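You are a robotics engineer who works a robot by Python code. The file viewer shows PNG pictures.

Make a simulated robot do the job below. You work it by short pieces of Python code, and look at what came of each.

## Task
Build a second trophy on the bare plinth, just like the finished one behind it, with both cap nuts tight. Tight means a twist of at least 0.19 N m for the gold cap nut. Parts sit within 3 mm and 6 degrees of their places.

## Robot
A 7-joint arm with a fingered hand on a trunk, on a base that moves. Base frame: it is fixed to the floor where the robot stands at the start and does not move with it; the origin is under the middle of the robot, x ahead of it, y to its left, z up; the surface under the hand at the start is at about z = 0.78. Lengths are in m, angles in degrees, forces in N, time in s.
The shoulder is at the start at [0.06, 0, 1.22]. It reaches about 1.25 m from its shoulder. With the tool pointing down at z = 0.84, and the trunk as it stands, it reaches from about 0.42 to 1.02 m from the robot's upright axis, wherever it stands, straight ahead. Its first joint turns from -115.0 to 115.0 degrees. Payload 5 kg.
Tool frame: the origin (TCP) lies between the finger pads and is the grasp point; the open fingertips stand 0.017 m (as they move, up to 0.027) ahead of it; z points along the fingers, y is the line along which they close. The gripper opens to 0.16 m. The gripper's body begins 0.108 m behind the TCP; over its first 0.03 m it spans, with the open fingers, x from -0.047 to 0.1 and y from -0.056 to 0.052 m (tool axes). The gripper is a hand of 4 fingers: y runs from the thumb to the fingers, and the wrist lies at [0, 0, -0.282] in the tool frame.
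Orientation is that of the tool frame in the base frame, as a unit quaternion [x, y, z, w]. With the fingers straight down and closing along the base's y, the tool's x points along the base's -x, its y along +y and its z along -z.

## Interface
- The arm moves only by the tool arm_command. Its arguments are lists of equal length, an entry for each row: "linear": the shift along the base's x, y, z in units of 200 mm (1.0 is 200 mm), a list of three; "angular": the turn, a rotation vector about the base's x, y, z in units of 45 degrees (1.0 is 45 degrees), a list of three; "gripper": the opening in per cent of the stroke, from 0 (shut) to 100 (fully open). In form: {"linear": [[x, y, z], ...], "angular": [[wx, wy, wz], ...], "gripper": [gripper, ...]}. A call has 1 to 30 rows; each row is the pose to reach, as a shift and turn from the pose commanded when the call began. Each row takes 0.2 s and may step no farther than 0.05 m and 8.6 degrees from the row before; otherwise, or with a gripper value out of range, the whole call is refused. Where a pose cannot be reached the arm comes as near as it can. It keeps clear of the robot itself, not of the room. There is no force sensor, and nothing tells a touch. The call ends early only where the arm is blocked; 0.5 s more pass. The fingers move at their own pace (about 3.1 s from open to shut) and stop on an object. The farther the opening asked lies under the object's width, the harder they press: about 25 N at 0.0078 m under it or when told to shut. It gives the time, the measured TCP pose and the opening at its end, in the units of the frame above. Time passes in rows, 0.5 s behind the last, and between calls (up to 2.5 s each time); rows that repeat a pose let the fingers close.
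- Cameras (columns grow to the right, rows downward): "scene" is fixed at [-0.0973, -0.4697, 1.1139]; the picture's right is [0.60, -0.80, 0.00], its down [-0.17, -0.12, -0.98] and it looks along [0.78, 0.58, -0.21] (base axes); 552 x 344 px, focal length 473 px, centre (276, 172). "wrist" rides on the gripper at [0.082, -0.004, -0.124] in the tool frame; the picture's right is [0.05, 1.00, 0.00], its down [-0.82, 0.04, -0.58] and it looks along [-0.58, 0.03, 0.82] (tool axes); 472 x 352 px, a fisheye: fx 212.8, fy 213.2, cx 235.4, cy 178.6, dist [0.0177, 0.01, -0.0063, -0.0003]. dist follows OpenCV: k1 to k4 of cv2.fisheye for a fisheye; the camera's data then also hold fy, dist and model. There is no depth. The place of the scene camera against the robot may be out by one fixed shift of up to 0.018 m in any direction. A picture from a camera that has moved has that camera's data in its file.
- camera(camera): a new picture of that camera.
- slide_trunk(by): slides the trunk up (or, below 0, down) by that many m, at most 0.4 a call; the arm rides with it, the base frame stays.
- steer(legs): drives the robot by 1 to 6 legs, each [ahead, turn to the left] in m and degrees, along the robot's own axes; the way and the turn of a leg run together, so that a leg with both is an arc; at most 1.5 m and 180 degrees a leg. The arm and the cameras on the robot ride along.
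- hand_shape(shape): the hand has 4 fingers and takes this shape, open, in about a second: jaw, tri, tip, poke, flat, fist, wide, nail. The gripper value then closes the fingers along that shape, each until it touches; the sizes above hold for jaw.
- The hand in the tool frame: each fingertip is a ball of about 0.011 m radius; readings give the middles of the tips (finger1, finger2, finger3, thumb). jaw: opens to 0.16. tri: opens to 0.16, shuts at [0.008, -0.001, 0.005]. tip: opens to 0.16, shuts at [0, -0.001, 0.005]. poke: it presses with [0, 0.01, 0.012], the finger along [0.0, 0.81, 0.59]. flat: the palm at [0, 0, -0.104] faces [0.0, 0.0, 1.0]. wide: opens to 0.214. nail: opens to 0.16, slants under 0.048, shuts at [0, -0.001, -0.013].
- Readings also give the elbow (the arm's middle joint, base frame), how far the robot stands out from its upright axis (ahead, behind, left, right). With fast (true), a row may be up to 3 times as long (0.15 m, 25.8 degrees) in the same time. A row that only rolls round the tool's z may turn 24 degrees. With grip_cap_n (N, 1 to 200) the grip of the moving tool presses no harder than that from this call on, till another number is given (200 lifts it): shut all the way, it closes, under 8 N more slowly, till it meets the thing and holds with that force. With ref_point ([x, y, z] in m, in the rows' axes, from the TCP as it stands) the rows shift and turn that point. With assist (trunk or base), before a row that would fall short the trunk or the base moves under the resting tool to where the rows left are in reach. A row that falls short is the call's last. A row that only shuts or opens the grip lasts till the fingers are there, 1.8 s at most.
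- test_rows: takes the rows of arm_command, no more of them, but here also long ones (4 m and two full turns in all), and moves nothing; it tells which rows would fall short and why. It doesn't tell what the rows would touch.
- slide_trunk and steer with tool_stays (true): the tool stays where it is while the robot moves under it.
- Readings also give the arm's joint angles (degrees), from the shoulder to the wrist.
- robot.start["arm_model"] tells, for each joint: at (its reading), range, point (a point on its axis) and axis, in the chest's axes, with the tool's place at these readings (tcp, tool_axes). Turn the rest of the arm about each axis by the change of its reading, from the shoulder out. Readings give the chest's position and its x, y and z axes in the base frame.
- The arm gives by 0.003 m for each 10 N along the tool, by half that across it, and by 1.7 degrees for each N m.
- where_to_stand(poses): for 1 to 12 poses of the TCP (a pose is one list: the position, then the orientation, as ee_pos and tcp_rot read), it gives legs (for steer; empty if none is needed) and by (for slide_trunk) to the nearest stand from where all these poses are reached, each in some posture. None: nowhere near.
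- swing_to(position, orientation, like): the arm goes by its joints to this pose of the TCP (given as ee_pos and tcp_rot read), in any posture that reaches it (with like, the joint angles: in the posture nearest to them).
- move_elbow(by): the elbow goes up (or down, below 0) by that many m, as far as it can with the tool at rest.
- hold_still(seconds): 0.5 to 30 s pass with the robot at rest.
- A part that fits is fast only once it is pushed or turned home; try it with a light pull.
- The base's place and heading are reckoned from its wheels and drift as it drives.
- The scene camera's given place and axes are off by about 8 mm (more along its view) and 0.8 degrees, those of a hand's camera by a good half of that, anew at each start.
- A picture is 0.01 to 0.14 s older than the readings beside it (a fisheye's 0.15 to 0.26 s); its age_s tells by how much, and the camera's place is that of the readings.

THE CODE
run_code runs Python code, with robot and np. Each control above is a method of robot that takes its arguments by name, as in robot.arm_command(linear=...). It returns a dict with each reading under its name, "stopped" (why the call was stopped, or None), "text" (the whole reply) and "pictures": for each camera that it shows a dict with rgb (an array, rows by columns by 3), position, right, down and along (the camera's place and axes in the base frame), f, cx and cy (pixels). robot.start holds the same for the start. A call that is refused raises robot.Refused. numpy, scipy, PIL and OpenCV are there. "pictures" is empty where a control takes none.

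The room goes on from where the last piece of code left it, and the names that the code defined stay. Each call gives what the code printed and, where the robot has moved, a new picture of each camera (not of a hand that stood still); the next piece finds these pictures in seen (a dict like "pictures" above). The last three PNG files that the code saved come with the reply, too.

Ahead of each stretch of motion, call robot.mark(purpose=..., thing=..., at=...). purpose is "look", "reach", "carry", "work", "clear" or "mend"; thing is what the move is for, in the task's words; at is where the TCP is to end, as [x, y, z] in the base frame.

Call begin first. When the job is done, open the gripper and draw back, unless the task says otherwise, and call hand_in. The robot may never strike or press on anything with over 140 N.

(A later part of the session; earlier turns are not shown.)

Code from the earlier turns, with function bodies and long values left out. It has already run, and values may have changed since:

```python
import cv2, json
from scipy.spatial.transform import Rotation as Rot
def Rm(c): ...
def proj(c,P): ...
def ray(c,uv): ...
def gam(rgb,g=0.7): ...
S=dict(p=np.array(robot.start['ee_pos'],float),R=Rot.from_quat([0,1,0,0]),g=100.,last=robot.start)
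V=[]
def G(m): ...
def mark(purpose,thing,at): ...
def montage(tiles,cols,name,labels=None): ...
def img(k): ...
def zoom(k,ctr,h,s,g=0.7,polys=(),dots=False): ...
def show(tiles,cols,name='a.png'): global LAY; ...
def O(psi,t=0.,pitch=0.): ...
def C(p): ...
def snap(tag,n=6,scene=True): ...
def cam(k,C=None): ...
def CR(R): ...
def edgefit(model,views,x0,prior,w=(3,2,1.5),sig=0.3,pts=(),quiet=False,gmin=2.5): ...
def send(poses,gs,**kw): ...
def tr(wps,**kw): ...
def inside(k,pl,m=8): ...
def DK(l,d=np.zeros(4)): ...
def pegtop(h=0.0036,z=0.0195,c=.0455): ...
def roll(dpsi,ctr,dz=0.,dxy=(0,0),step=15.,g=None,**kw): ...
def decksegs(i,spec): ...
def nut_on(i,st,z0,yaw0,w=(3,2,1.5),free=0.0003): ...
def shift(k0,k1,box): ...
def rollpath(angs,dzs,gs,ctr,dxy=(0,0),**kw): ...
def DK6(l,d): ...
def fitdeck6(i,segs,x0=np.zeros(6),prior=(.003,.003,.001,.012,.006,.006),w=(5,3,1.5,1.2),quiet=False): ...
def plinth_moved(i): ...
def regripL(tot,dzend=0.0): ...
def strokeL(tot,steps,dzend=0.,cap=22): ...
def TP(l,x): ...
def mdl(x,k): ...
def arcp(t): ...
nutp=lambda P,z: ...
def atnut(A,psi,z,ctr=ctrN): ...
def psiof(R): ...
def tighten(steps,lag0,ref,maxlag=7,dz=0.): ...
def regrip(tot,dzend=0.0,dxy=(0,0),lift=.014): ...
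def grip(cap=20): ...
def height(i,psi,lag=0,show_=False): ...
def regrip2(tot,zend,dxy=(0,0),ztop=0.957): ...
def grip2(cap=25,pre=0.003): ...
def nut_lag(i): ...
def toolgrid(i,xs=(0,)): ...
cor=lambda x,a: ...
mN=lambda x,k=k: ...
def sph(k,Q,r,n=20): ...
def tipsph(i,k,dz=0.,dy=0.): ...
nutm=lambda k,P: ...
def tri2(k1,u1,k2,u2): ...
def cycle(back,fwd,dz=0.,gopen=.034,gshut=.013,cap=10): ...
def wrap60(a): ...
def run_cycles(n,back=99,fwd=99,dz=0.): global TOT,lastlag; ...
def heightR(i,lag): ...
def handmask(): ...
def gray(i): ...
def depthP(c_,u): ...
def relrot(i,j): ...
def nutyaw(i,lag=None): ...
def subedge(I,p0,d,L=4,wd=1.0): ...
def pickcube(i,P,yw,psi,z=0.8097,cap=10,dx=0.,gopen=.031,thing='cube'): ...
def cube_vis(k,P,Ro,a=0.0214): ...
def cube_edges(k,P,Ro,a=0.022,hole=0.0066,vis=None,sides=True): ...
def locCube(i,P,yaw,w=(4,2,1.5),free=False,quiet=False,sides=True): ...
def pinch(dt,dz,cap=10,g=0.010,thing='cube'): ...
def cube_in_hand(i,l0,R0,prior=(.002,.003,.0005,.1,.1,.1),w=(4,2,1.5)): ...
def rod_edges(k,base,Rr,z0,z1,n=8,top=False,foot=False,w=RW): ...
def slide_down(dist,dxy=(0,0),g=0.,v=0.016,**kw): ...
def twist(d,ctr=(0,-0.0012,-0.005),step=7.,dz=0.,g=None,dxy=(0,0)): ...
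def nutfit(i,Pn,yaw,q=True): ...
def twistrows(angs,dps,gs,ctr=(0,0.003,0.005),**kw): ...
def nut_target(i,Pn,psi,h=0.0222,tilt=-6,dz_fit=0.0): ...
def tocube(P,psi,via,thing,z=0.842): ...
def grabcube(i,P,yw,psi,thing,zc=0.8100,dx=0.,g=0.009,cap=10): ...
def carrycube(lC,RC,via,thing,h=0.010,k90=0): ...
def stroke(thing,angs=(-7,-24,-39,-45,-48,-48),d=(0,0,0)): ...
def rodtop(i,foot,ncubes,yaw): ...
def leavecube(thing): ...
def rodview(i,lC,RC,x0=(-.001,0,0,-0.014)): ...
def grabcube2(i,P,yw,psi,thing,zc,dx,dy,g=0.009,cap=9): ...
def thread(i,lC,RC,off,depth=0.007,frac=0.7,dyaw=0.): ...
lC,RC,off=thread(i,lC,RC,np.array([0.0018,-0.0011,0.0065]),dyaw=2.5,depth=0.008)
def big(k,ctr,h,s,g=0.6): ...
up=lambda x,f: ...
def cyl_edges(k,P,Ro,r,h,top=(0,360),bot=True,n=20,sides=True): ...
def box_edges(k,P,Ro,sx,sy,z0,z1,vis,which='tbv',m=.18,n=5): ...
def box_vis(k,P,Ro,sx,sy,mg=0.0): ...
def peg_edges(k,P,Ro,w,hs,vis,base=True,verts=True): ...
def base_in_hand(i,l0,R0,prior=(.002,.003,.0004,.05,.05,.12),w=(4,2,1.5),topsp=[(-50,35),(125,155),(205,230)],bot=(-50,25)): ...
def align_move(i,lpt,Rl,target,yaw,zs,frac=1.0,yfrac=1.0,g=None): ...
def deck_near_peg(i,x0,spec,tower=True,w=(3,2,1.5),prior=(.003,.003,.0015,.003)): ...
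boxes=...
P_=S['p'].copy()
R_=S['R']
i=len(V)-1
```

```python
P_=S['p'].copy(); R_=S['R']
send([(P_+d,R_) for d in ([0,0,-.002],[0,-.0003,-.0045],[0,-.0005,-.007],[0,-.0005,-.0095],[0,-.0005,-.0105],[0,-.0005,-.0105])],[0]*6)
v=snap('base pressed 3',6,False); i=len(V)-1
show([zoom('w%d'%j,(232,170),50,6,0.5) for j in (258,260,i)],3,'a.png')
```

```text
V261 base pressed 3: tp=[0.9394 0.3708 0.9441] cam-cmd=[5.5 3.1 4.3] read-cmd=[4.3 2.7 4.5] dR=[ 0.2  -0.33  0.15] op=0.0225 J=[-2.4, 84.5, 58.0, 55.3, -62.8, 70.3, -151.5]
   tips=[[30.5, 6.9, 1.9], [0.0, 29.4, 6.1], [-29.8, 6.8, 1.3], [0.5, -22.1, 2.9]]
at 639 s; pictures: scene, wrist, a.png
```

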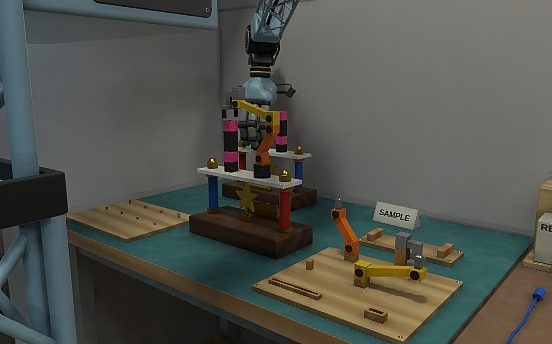

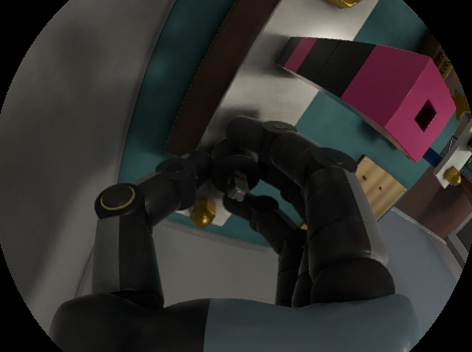

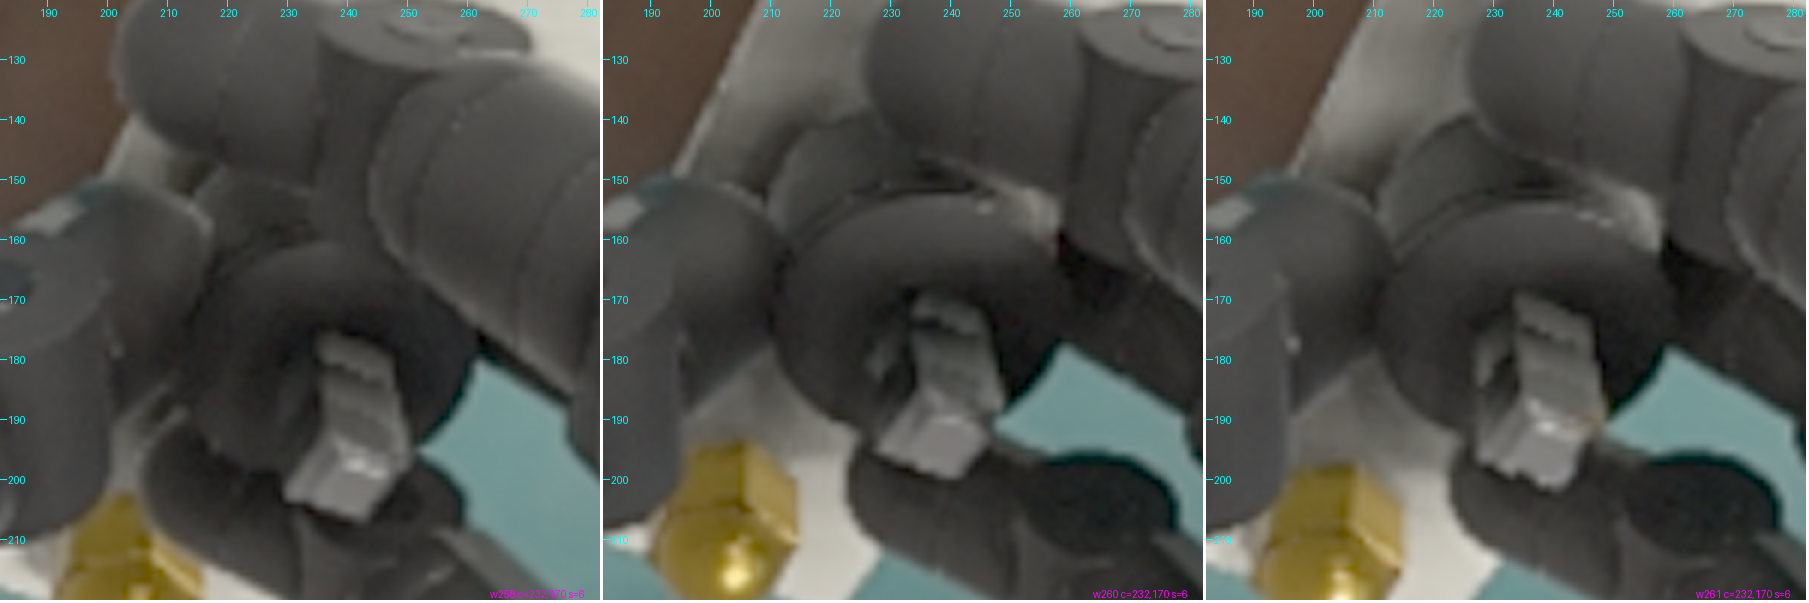

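```python
Po=np.array([0.655,-0.075,0.84])
ks=[]
for j in range(len(V)):
    k='w%d'%j; c_=cam(k); u=proj(c_,Po)[0]; d=np.linalg.norm(Po-c_['position']); q=(Po-c_['position'])@Rm(c_).T
    if q[2]>0 and 20<u[0]<452 and 10<u[1]<300 and d<0.45: ks.append((k,round(d,3),u.round(),c_['position'].round(3)))
for q in ks: print(q)
```

```text
('w0', np.float64(0.42), array([175.,  79.]), array([0.59 , 0.03 , 1.241]))
('w1', np.float64(0.418), array([257., 125.]), array([ 0.511, -0.008,  1.226]))
('w2', np.float64(0.315), array([375., 125.]), array([ 0.459, -0.004,  1.076]))
('w3', np.float64(0.226), array([433., 184.]), array([0.468, 0.009, 0.934]))
('w4', np.float64(0.223), array([430., 183.]), array([0.471, 0.008, 0.935]))
('w5', np.float64(0.283), array([375., 134.]), array([0.468, 0.008, 1.035]))
('w6', np.float64(0.312), array([246., 109.]), array([0.616, 0.017, 1.135]))
('w7', np.float64(0.313), array([176., 112.]), array([0.715, 0.017, 1.134]))
('w16', np.float64(0.253), array([436.,  20.]), array([ 0.448, -0.136,  0.972]))
('w17', np.float64(0.296), array([358.,  15.]), array([ 0.473, -0.13 ,  1.067]))
('w67', np.float64(0.192), array([65., 95.]), array([ 0.784, -0.054,  0.981]))
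('w68', np.float64(0.165), array([ 24., 124.]), array([ 0.787, -0.05 ,  0.935]))
('w69', np.float64(0.165), array([ 26., 125.]), array([ 0.787, -0.049,  0.936]))
('w70', np.float64(0.183), array([ 55., 109.]), array([ 0.784, -0.049,  0.966]))
('w247', np.float64(0.208), array([128., 190.]), array([ 0.534, -0.158,  0.987]))
('w248', np.float64(0.179), array([107., 233.]), array([ 0.532, -0.161,  0.938]))
('w249', np.float64(0.207), array([126., 193.]), array([ 0.534, -0.159,  0.985]))
at 639 s; pictures: none, as the robot has not moved
```

```python
ks=['w2','w3','w16','w17','w6','w7','w67','w68','w247']
def rect(k,P,half,n=600,g=0.65):
    """pinhole view aimed at P, upright; half: half width at P"""
    c_=cam(k); a=np.array(P)-c_['position']; D=np.linalg.norm(a); a=a/D; r=np.cross(a,[0,0,1]); r/=np.linalg.norm(r); d=np.cross(a,r)
    f=n/2/(half/D); t=(np.arange(n)-n/2+.5)/f; U,W=np.meshgrid(t,t)
    Q=c_['position']+a+U.reshape(-1,1)*r+W.reshape(-1,1)*d; uv=proj(c_,Q).reshape(n,n,2).astype(np.float32)
    o_=gam(np.clip(cv2.remap(np.array(img(k),np.float32),uv[...,0],uv[...,1],cv2.INTER_CUBIC),0,255),g).astype(np.uint8)
    return o_,dict(position=c_['position'],right=r,down=d,along=a,f=f,cx=n/2-.5,cy=n/2-.5)
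def rshow(items,cols,name='a.png',n=600,g=0.65):
    """items: (k,P,half,polys)"""
    global RC
    T=[];RC=[]
    for it in items:
        k,P,half=it[:3]; o_,c_=rect(k,P,half,n,g); o_=np.ascontiguousarray(o_)
        for pl in (it[3] if len(it)>3 else []):
            u=proj(c_,pl); cv2.polylines(o_,[np.round(u*16).astype(np.int32)],False,(0,255,0),1,cv2.LINE_AA,4)
        T.append(o_); RC.append(c_)
    montage(T,cols,name,[it[0] for it in items]); RC.append((cols,n+3))
def rpick(x,y):
    cols,w=RC[-1]; j=int(y//w)*cols+int(x//w); c_=RC[j]; return c_['position'],ray(c_,(x%w,y%w))
def rtri(*xy):
    A=np.zeros((3,3));b=np.zeros(3); ds=[]
    for q in xy:
        o,d=rpick(*q); M=np.eye(3)-np.outer(d,d); A+=M; b+=M@o; ds.append((M,o))
    P=np.linalg.solve(A,b); return P.round(4),[round(1000*float(np.linalg.norm(M@(P-o))),1) for M,o in ds]
rshow([(k,Po,0.065) for k in ks],3)
```

```text
at 639 s; pictures: a.png
```

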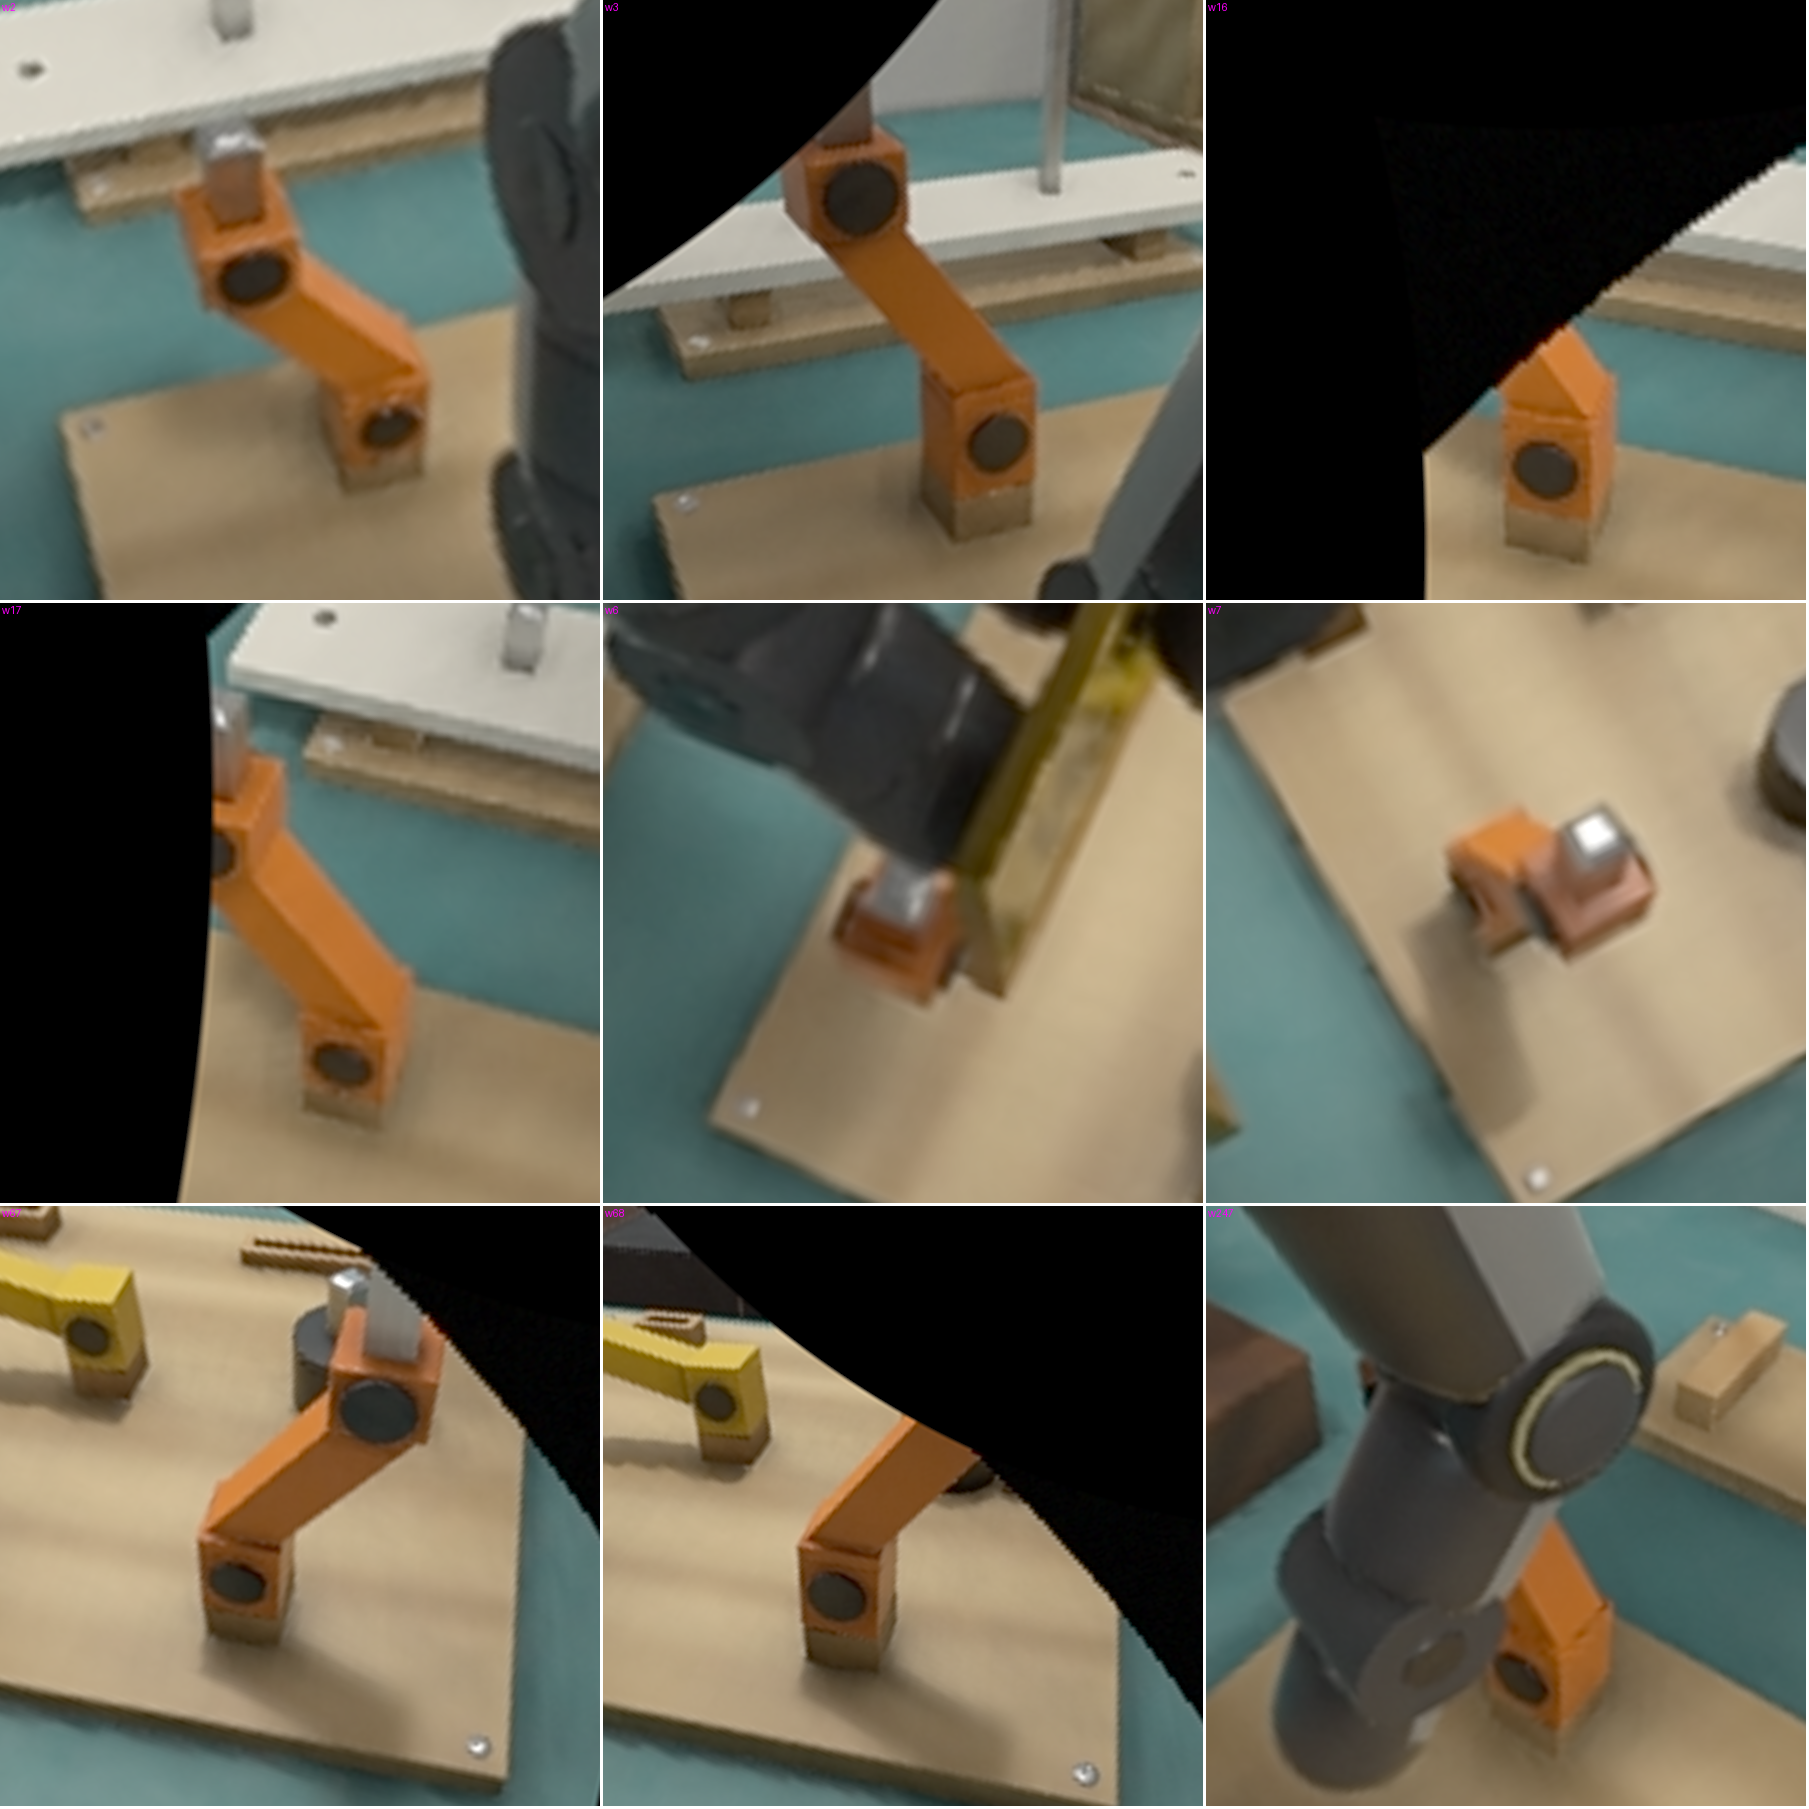

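```python
print('lo front TL',rtri((956,392),(1505,410),(303,1016),(341,399)))
print('lo front TR',rtri((1036,378),(1590,418),(383,1031),(429,379)))
print('lo front BL',rtri((956,499),(1506,507),(304,1083),(342,468)))
print('lo front BR',rtri((1033,483),(1590,518),(383,1101),(425,447)))
print('lo back T-y',rtri((199,1538),(798,1545),(1615,376),(410,972),(1610,1604)))
print('lo back T+y',rtri((283,1547),(884,1549),(922,364)))
print('up front TL',rtri((820,156),(202,258),(361,1308)) )
print('up front TR',rtri((905,143),(297,237),(250,826)))
print('up back T-y',rtri((331,1371),(282,762),(272,170),(1521,862)))
print('up back T+y',rtri((436,1380),(178,191),(1568,935)))
print('up back B+y',rtri((428,1442),(786,207),(1568,960)))
print('peg top',rtri((230,135),(1594,833),(905,880)))
```

```text
lo front TL (array([ 0.6384, -0.0799,  0.8234]), [1.0, 0.2, 1.2, 1.2])
lo front TR (array([ 0.637 , -0.0986,  0.825 ]), [0.6, 0.9, 0.7, 0.9])
lo front BL (array([ 0.6383, -0.0804,  0.7965]), [0.6, 0.4, 1.0, 0.8])
lo front BR (array([ 0.6374, -0.0997,  0.7975]), [0.8, 1.1, 0.5, 0.5])
lo back T-y (array([ 0.655 , -0.1002,  0.8248]), [1.6, 0.7, 0.3, 0.3, 2.0])
lo back T+y (array([ 0.6532, -0.0793,  0.8245]), [0.9, 1.2, 0.5])
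up front TL (array([ 0.6402, -0.056 ,  0.8791]), [3.8, 6.1, 9.7])
up front TR (array([ 0.6391, -0.069 ,  0.8788]), [1.1, 1.2, 1.0])
up back T-y (array([ 0.6565, -0.0694,  0.8788]), [0.5, 1.5, 0.4, 1.4])
up back T+y (array([ 0.6568, -0.0505,  0.8794]), [0.6, 0.2, 0.5])
up back B+y (array([ 0.6565, -0.0502,  0.8643]), [0.5, 0.1, 0.5])
peg top (array([ 0.6475, -0.0593,  0.8996]), [0.6, 0.7, 1.3])
at 639 s; pictures: none, as the robot has not moved
```

```python
def bx(x0,x1,y0,y1,z0,z1): return dict(c=np.array([x0+x1,y0+y1,z0+z1])/2,h=np.abs([x1-x0,y1-y0,z1-z0])/2,R=Rot.identity())
def beam(a,b,wx,t,ext=0):
    a=np.array(a,float);b=np.array(b,float);d=b-a; ang=np.arctan2(d[2],d[1])
    return dict(c=(a+b)/2,h=np.array([wx/2,np.linalg.norm(d)/2+ext,t/2]),R=Rot.from_euler('x',ang))
EDG=[]
for ax in range(3):
    o=[j for j in range(3) if j!=ax]
    for s1 in(-1,1):
        for s2 in(-1,1):
            a=np.zeros(3); a[o[0]]=s1;a[o[1]]=s2; b=a.copy(); a[ax]=-1;b[ax]=1; EDG.append((a,b,ax,o,s1,s2))
def hidden(Q,eye,boxes,shr=0.00025):
    hid=np.zeros(len(Q),bool)
    for B in boxes:
        q=B['R'].inv().apply(Q-B['c']); e=B['R'].inv().apply(eye-B['c']); d=e-q; h=B['h']-shr; d=np.where(abs(d)<1e-9,1e-9,d)
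        t1=(-h-q)/d;t2=(h-q)/d; lo=np.minimum(t1,t2).max(1); hi=np.maximum(t1,t2).min(1); hid|=(np.maximum(lo,0)<np.minimum(hi,1))
    return hid
def vis_edges(k,boxes,P,Ro,step=0.002,mg=0.0015,occ=(),mask=None,skip=()):
    """frozen list of (box index, unit-cube points)"""
    c_=cam(k); eye=Ro.inv().apply(c_['position']-P); out=[]
    for bi,B in enumerate(boxes):
        if B.get('noedge'): continue
        for ei,(a,b,ax,o,s1,s2) in enumerate(EDG):
            if (bi,ei) in skip: continue
            L=2*B['h'][ax]
            if L<2*mg+0.002: continue
            n=max(3,int((L-2*mg)/step)+1); t=np.linspace(mg/L,1-mg/L,n)[:,None]; U=a+(b-a)*t; Q=B['c']+B['R'].apply(U*B['h'])
            ok=~hidden(Q,eye,list(boxes)+list(occ)); W=P+Ro.apply(Q)
            if k[0]=='w': ok&=inside(k,W)
            if mask is not None:
                uv=proj(c_,W); ok&=mask(uv)
            idx=np.where(ok)[0]
            for run in np.split(idx,np.where(np.diff(idx)>1)[0]+1):
                if len(run)>=2: out.append((bi,U[run]))
    return out
def edges_at(fz,boxes,P,Ro): return [P+Ro.apply(boxes[bi]['c']+boxes[bi]['R'].apply(U*boxes[bi]['h'])) for bi,U in fz]
def orange(d):
    sx,sy,h1,oy,z2,z3,ux,uy,bw,bt,za,zb=d
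    return [bx(-sx/2,sx/2,-sy/2,sy/2,0,h1),bx(-ux/2,ux/2,oy-uy/2,oy+uy/2,z2,z3),beam([0,0,za],[0,oy,zb],bw,bt),bx(-.005,.005,oy-.005,oy+.005,z3,z3+.0183)]
dO0=np.array([.018,.019,.027,.030,.065,.082,.018,.019,.016,.014,.027,.069])
PO0=np.array([0.6462,-0.0898,0.797]); RO0=Rot.from_euler('z',-2.7,degrees=True)
ks=['w2','w3','w16','w17','w67','w68','w7']
its=[]
for k in ks:
    fz=vis_edges(k,orange(dO0),PO0,RO0); its.append((k,Po,0.065,edges_at(fz,orange(dO0),PO0,RO0)))
rshow(its[:6],3)
```

```text
at 639 s; pictures: a.png
```

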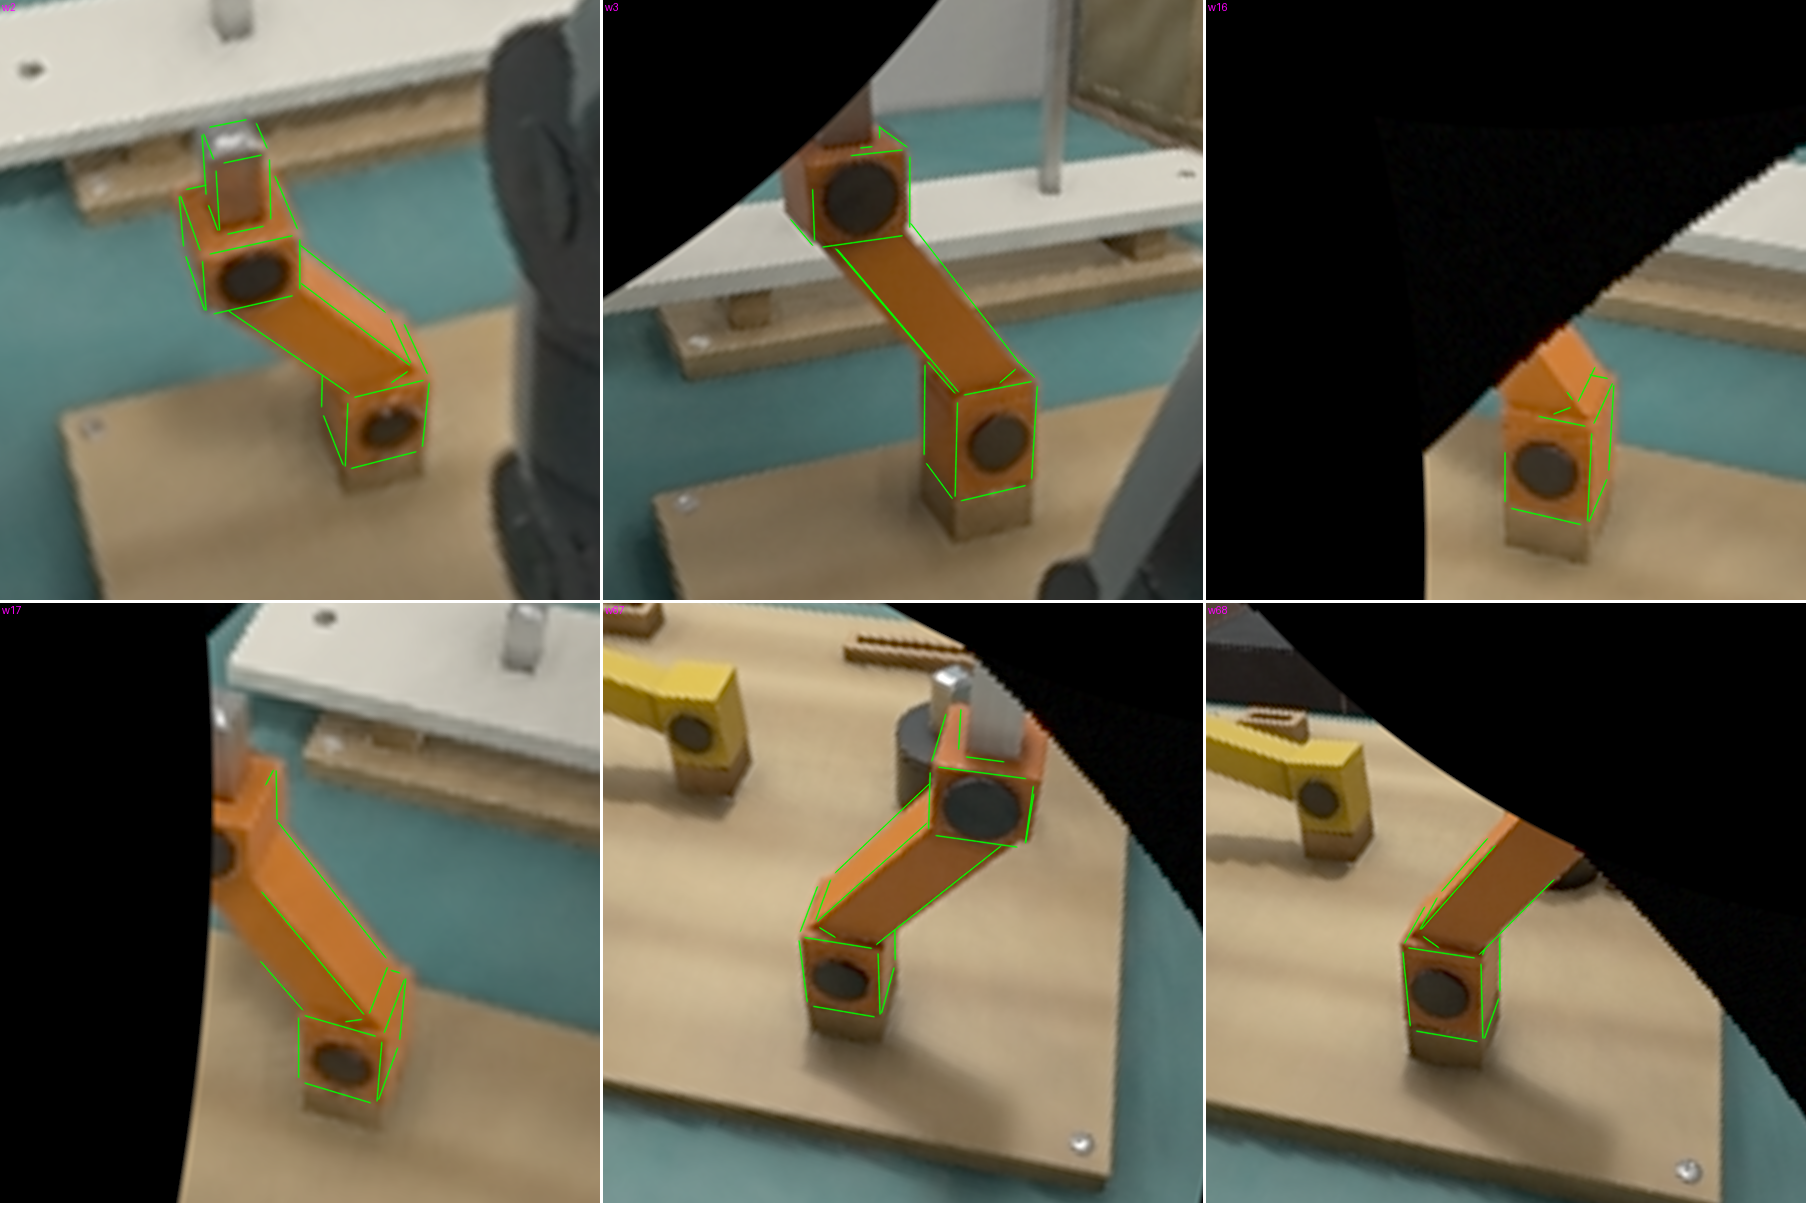

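```python
def multifit(fn,d0,dprior,P0,R0,ks,pprior=(.003,.003,.002,.02,.02,.05),vprior=.001,w=(3,2,1.5),masks={},occ=(),skip=()):
    nd=len(d0); x=np.r_[np.zeros(6),d0,np.zeros(3*len(ks))]; pr=np.r_[pprior,dprior,[vprior]*(3*len(ks))]; x00=x.copy()
    def pose(x,k): j=ks.index(k); return P0+x[:3]+x[6+nd+3*j:9+nd+3*j],Rot.from_rotvec(x[3:6])*R0
    fz={k:vis_edges(k,fn(d0),P0,R0,mask=masks.get(k),occ=occ,skip=skip) for k in ks}
    m=lambda x,k:edges_at(fz[k],fn(x[6:6+nd]),*pose(x,k))
    x=edgefit(m,ks,x,pr,w=w,quiet=True)
    print('P',(P0+x[:3]).round(4),'rot',(Rot.from_rotvec(x[3:6])*R0).as_euler('xyz',degrees=True).round(1),'d',(x[6:6+nd]*1000).round(1)); print({k:(x[6+nd+3*j:9+nd+3*j]*1000).round(1).tolist() for j,k in enumerate(ks)})
    return P0+x[:3],Rot.from_rotvec(x[3:6])*R0,x[6:6+nd],{k:m(x,k) for k in ks}
ks=['w2','w3','w16','w17','w67','w68','w7']
PO,RO,dO,E=multifit(orange,dO0,[.001]*10+[.002,.002],PO0,RO0,ks)
PO,RO,dO,E=multifit(orange,dO,[.001]*10+[.002,.002],PO,RO,ks,w=(2,1.5))
rshow([(k,Po,0.065,E[k]) for k in ks if k!='w16'],3)
```

```text
P [ 0.6463 -0.0903  0.7989] rot [-1.8 -0.1 -2.9] d [19.9 19.3 25.9 28.4 65.9 81.1 19.6 19.5 16.3 14.2 25.6 65.9]
{'w2': [0.1, 0.2, 0.5], 'w3': [-0.3, 0.7, -0.3], 'w16': [-0.3, -0.4, 0.3], 'w17': [1.1, -1.1, -1.1], 'w67': [-0.1, 0.6, 0.6], 'w68': [0.1, -0.0, 1.4], 'w7': [-0.7, -0.1, -0.8]}
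P [ 0.6463 -0.0903  0.7992] rot [-1.9 -0.1 -2.9] d [19.9 19.3 25.7 28.2 65.9 81.2 19.8 19.6 16.3 14.2 25.5 65.7]
{'w2': [0.1, 0.3, 0.4], 'w3': [-0.5, 0.8, -0.4], 'w16': [-0.4, -0.5, 0.2], 'w17': [1.0, -1.1, -1.0], 'w67': [0.0, 0.7, 0.5], 'w68': [0.3, -0.0, 1.3], 'w7': [-0.6, -0.1, -1.0]}
at 639 s; pictures: a.png
```

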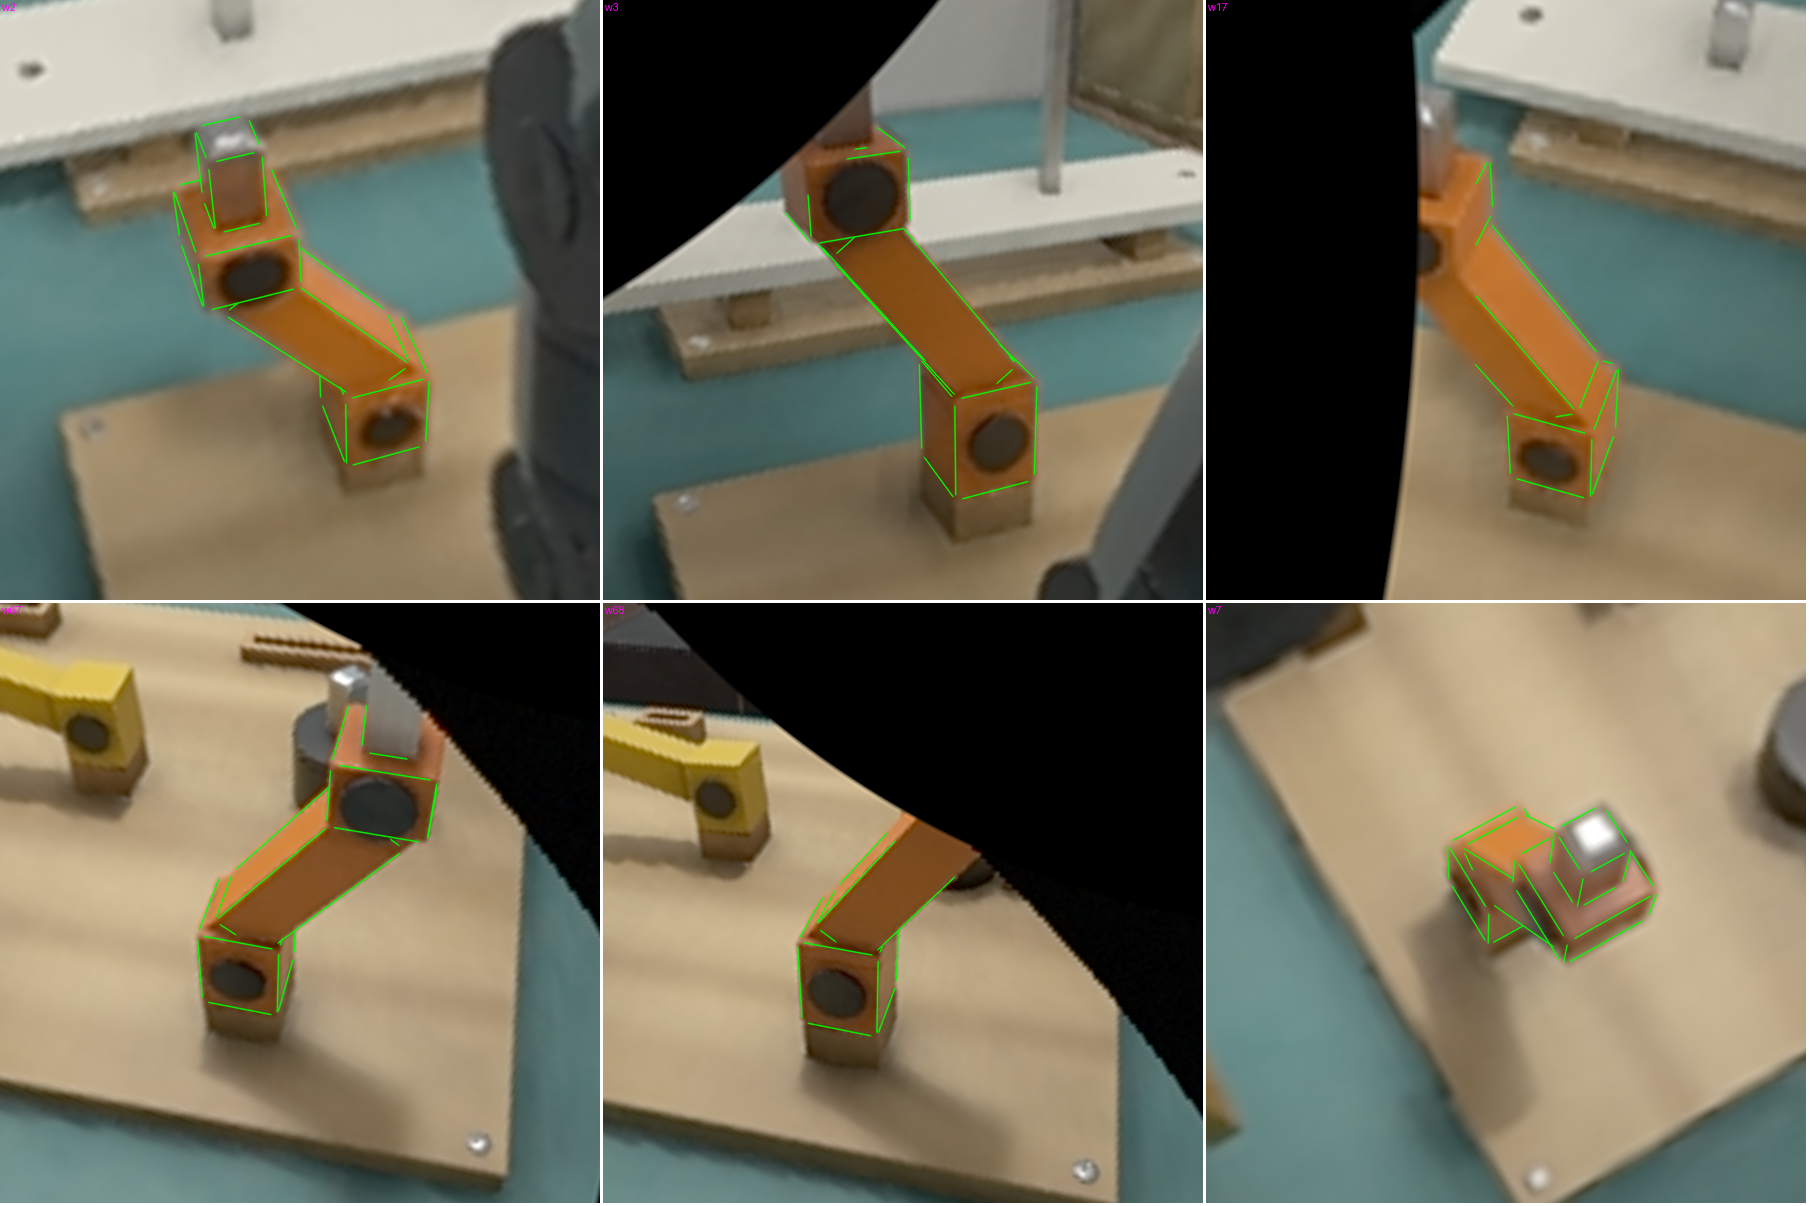

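```python
P_=S['p'].copy(); R_=S['R']
send([(P_+d,R_) for d in ([0,0,-.002],[0,0,-.0035],[0,0,-.0035])],[0]*3)
v=snap('base pressed 4',6,False)
send([(P_+d,R_) for d in ([0,0,.0],[-.0005,0,.003],[-.001,0,.0055],[-.0015,0,.0065],[-.0015,0,.008],[-.0015,0,.010],[-.0015,0,.0105])],[0,0]+[G(.024)]*5,grip_cap_n=4)
v=snap('base pulled 2',6,False); i=len(V)-1
show([zoom('w%d'%j,(232,160),50,4,0.5) for j in (255,259,i-1,i)],4,'a.png')
```

```text
V262 base pressed 4: tp=[0.9388 0.3696 0.9442] cam-cmd=[4.9 1.9 7.9] read-cmd=[4.5 2.5 6.7] dR=[ 0.3  -0.39  0.29] op=0.0226 J=[-2.4, 84.5, 58.0, 55.2, -62.8, 70.1, -151.5]
   tips=[[30.5, 6.9, 1.9], [-0.1, 31.0, 6.1], [-29.8, 6.8, 1.3], [0.5, -22.1, 2.9]]
V263 base pulled 2: tp=[0.9376 0.3693 0.9491] cam-cmd=[ 5.2  1.6 -1.2] read-cmd=[ 4.9  1.5 -0.9] dR=[ 0.09 -0.32  0.1 ] op=0.0239 J=[-2.1, 83.8, 57.8, 56.2, -62.5, 70.1, -151.0]
   tips=[[30.4, 8.8, 1.6], [0.3, 32.3, 7.2], [-30.1, 7.9, 1.6], [0.1, -24.3, 5.0]]
at 642 s; pictures: scene, wrist, a.png
```

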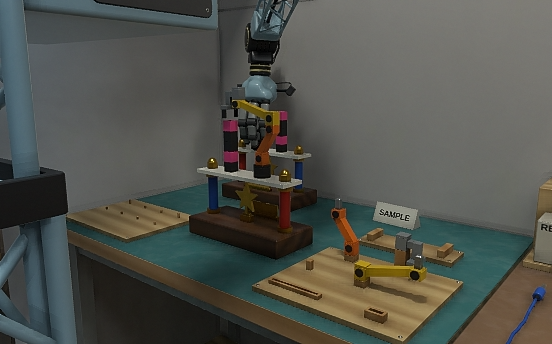

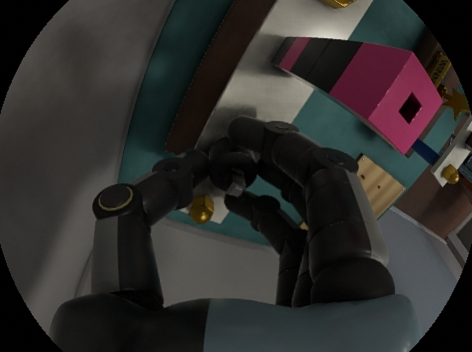

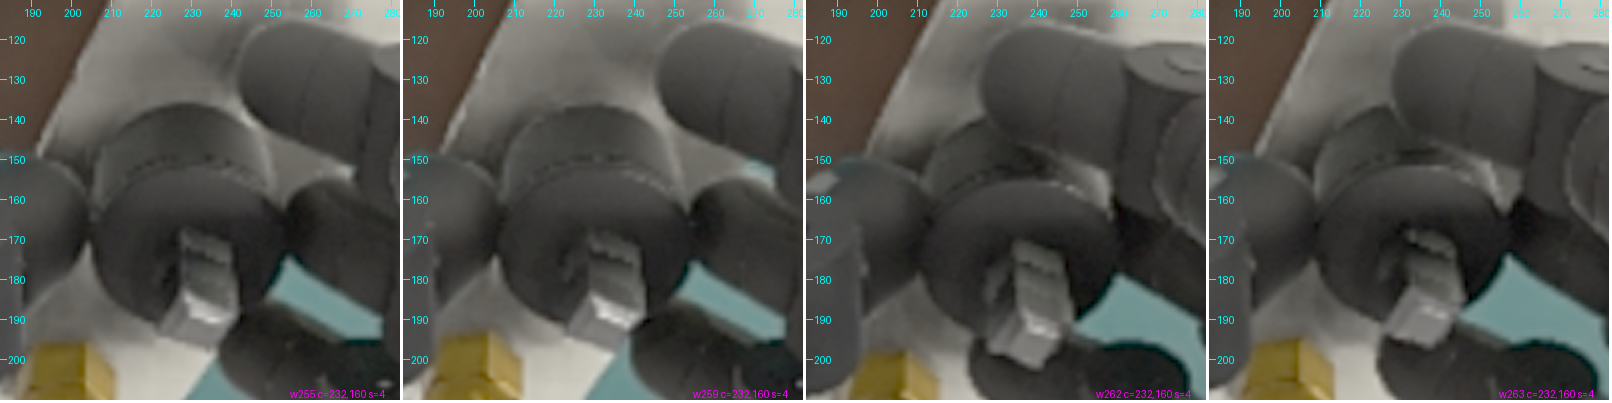

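```python
v=snap('base pulled 2 rest',8,False); i=len(V)-1
show([zoom('w%d'%j,(232,165),38,8,0.42) for j in (259,262,i)],3,'a.png')
for a_,b_ in (('w262','w%d'%i),('w258','w259'),('w260','w261')):
    print(a_,b_)
    u=proj(cam(a_),[0.9335,0.369,0.966])[0]
    for n_,b in {'tower foot':(268,35,310,80),'left nut':(188,202,212,228),'peg':(228,176,250,202)}.items():
        try: print(' ',n_,shift(a_,b_,b))
        except Exception as e: print(n_,'x')
```

```text
V264 base pulled 2 rest: tp=[0.9376 0.3693 0.9491] cam-cmd=[ 5.2  1.6 -1.2] read-cmd=[ 4.9  1.5 -0.9] dR=[ 0.09 -0.32  0.1 ] op=0.0239 J=[-2.1, 83.8, 57.8, 56.2, -62.5, 70.1, -151.0]
   tips=[[30.4, 8.8, 1.6], [0.3, 32.3, 7.2], [-30.1, 7.9, 1.6], [0.1, -24.3, 5.0]]
w262 w264
  tower foot (array([-5.16, -0.62]), 0.9659)
  left nut (array([-1.87, -3.92]), 0.9473)
  peg (array([-2.66, -4.28]), 0.893)
w258 w259
  tower foot (array([-8.77, -7.53]), 0.963)
  left nut (array([-3.66, 16.  ]), 0.5523)
peg x
w260 w261
  tower foot (array([2.61, 0.91]), 0.9654)
  left nut (array([0.32, 4.04]), 0.9235)
  peg (array([-0.16,  1.03]), 0.9149)
at 642 s; pictures: a.png
```

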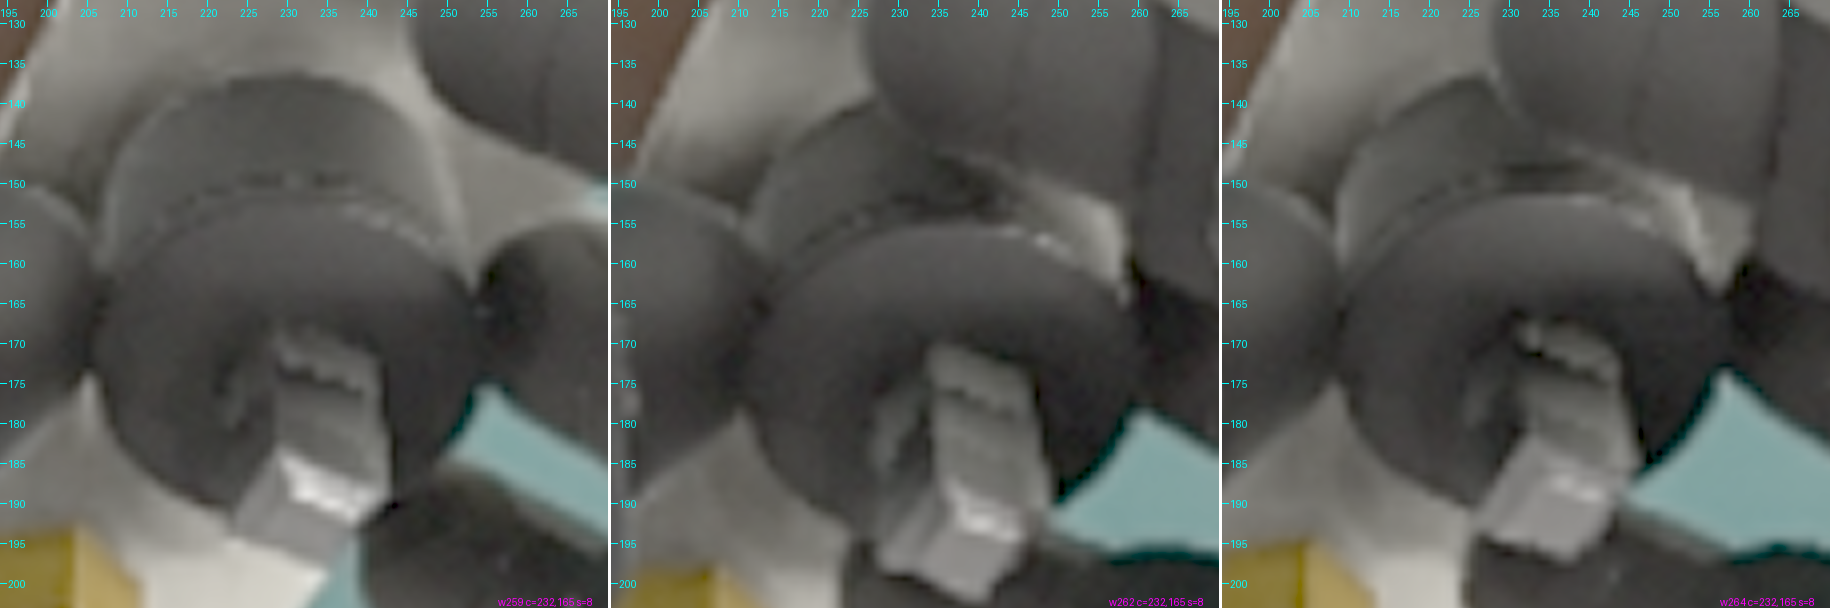

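```python
P_=S['p'].copy(); R_=S['R']
send([(P_+[0,0,z],R_) for z in (0,0,.0015,.0035,.004,.004)],[G(.020)]*6,grip_cap_n=6)
v=snap('base pulled 3',8,False); i=len(V)-1
show([zoom('w%d'%j,(232,165),38,8,0.42) for j in (262,264,i)],3,'a.png')
for n_,b in {'tower foot':(268,35,310,80),'left nut':(188,198,212,224),'peg':(225,170,248,198)}.items():
    try: print(' ',n_,shift('w264','w%d'%i,b))
    except Exception as e: print(n_,'x')
```

```text
V265 base pulled 3: tp=[0.9372 0.3698 0.9532] cam-cmd=[ 4.8  2.1 -1.2] read-cmd=[ 5.   2.  -0.7] dR=[ 0.06 -0.34  0.21] op=0.024 J=[-2.1, 83.5, 57.8, 56.3, -62.3, 70.3, -151.0]
   tips=[[29.7, 13.5, 5.8], [0.2, 30.6, 6.4], [-30.6, 13.6, 4.9], [0.1, -24.3, 5.0]]
  tower foot (array([-1.01, -0.16]), 0.984)
  left nut (array([ 0.23, -2.68]), 0.9621)
  peg (array([ 0.85, -0.4 ]), 0.695)
at 643 s; pictures: scene, wrist, a.png
```

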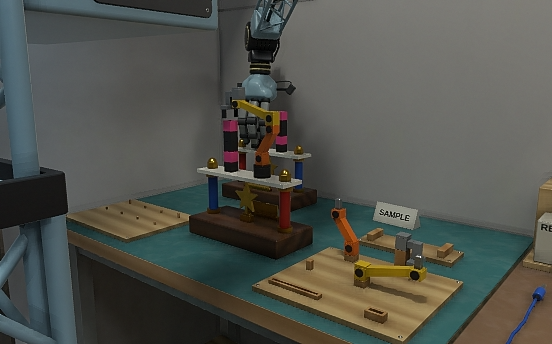

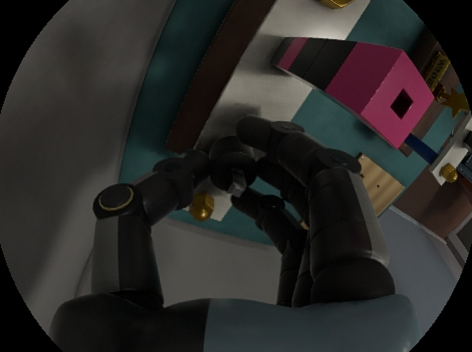

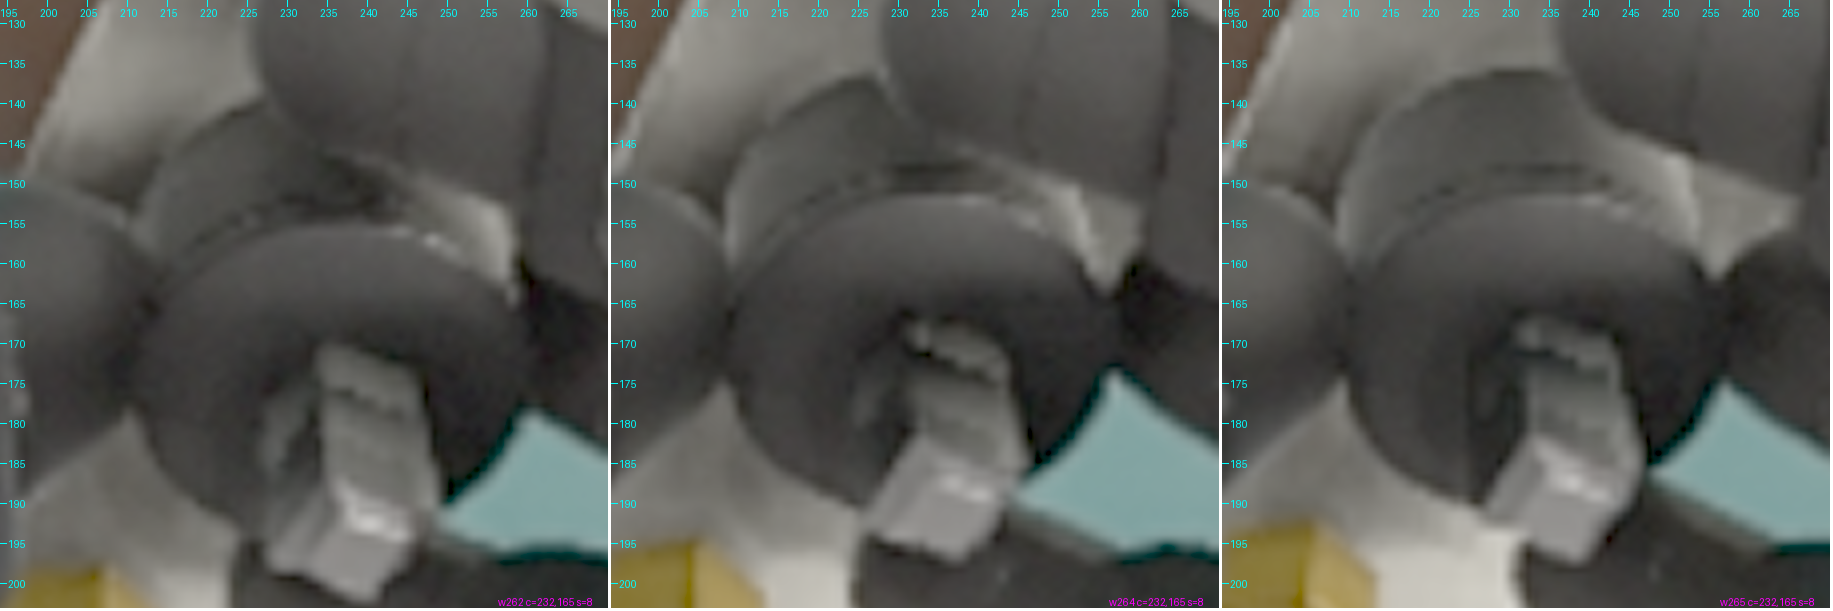

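```python
P_=S['p'].copy(); R_=S['R']
send([(P_+[0,0,z],R_) for z in (-.0025,-.005,-.0065)],[G(.020)]*3)
mark('clear','black base',[0.937,0.369,0.985])
send([(P_+[0,0,z],R_) for z in (-.0065,-.006,-.002,.010,.024,.030,.030)],[G(.034),G(.042),G(.044),G(.044),G(.044),G(.044),G(.044)],grip_cap_n=16)
v=snap('base left',8,True); i=len(V)-1
gO=np.array([0,.013,.046]); RgO=O(87.1,-5.5); pinch=np.array([0,.002,.005])
PgO=PO+RO.apply(gO)-RgO.apply(pinch); print(PgO)
wps=[([0.925,0.36,1.06],None,None),([0.86,0.31,1.085],CR(O(105,-4)),None),([0.81,0.03,1.06],CR(O(92,-5)),None),([0.70,-0.075,1.0],CR(RgO),G(.042)),(C(PgO+[0,0,.115]),None,None),(C(PgO+[0,0,.078]),None,None)]
print(tr(wps))
show([zoom('w%d'%i,(232,140),50,9,0.5)],1,'a.png')
```

```text
V266 base left: tp=[0.9362 0.3696 0.9851] cam-cmd=[3.8 1.9 0.8] read-cmd=[2.5 2.1 0.1] dR=[ 0.08 -0.32  0.14] op=0.0441 J=[-1.3, 81.2, 58.8, 57.9, -61.7, 71.8, -150.4]
   tips=[[30.2, 32.9, 5.7], [0.2, 33.5, 6.0], [-30.1, 33.6, 6.5], [-0.3, -34.5, 4.1]]
[ 0.6494 -0.0759  0.8495]
every row is in reach (19 rows)
at 647 s; pictures: scene, wrist, a.png
```

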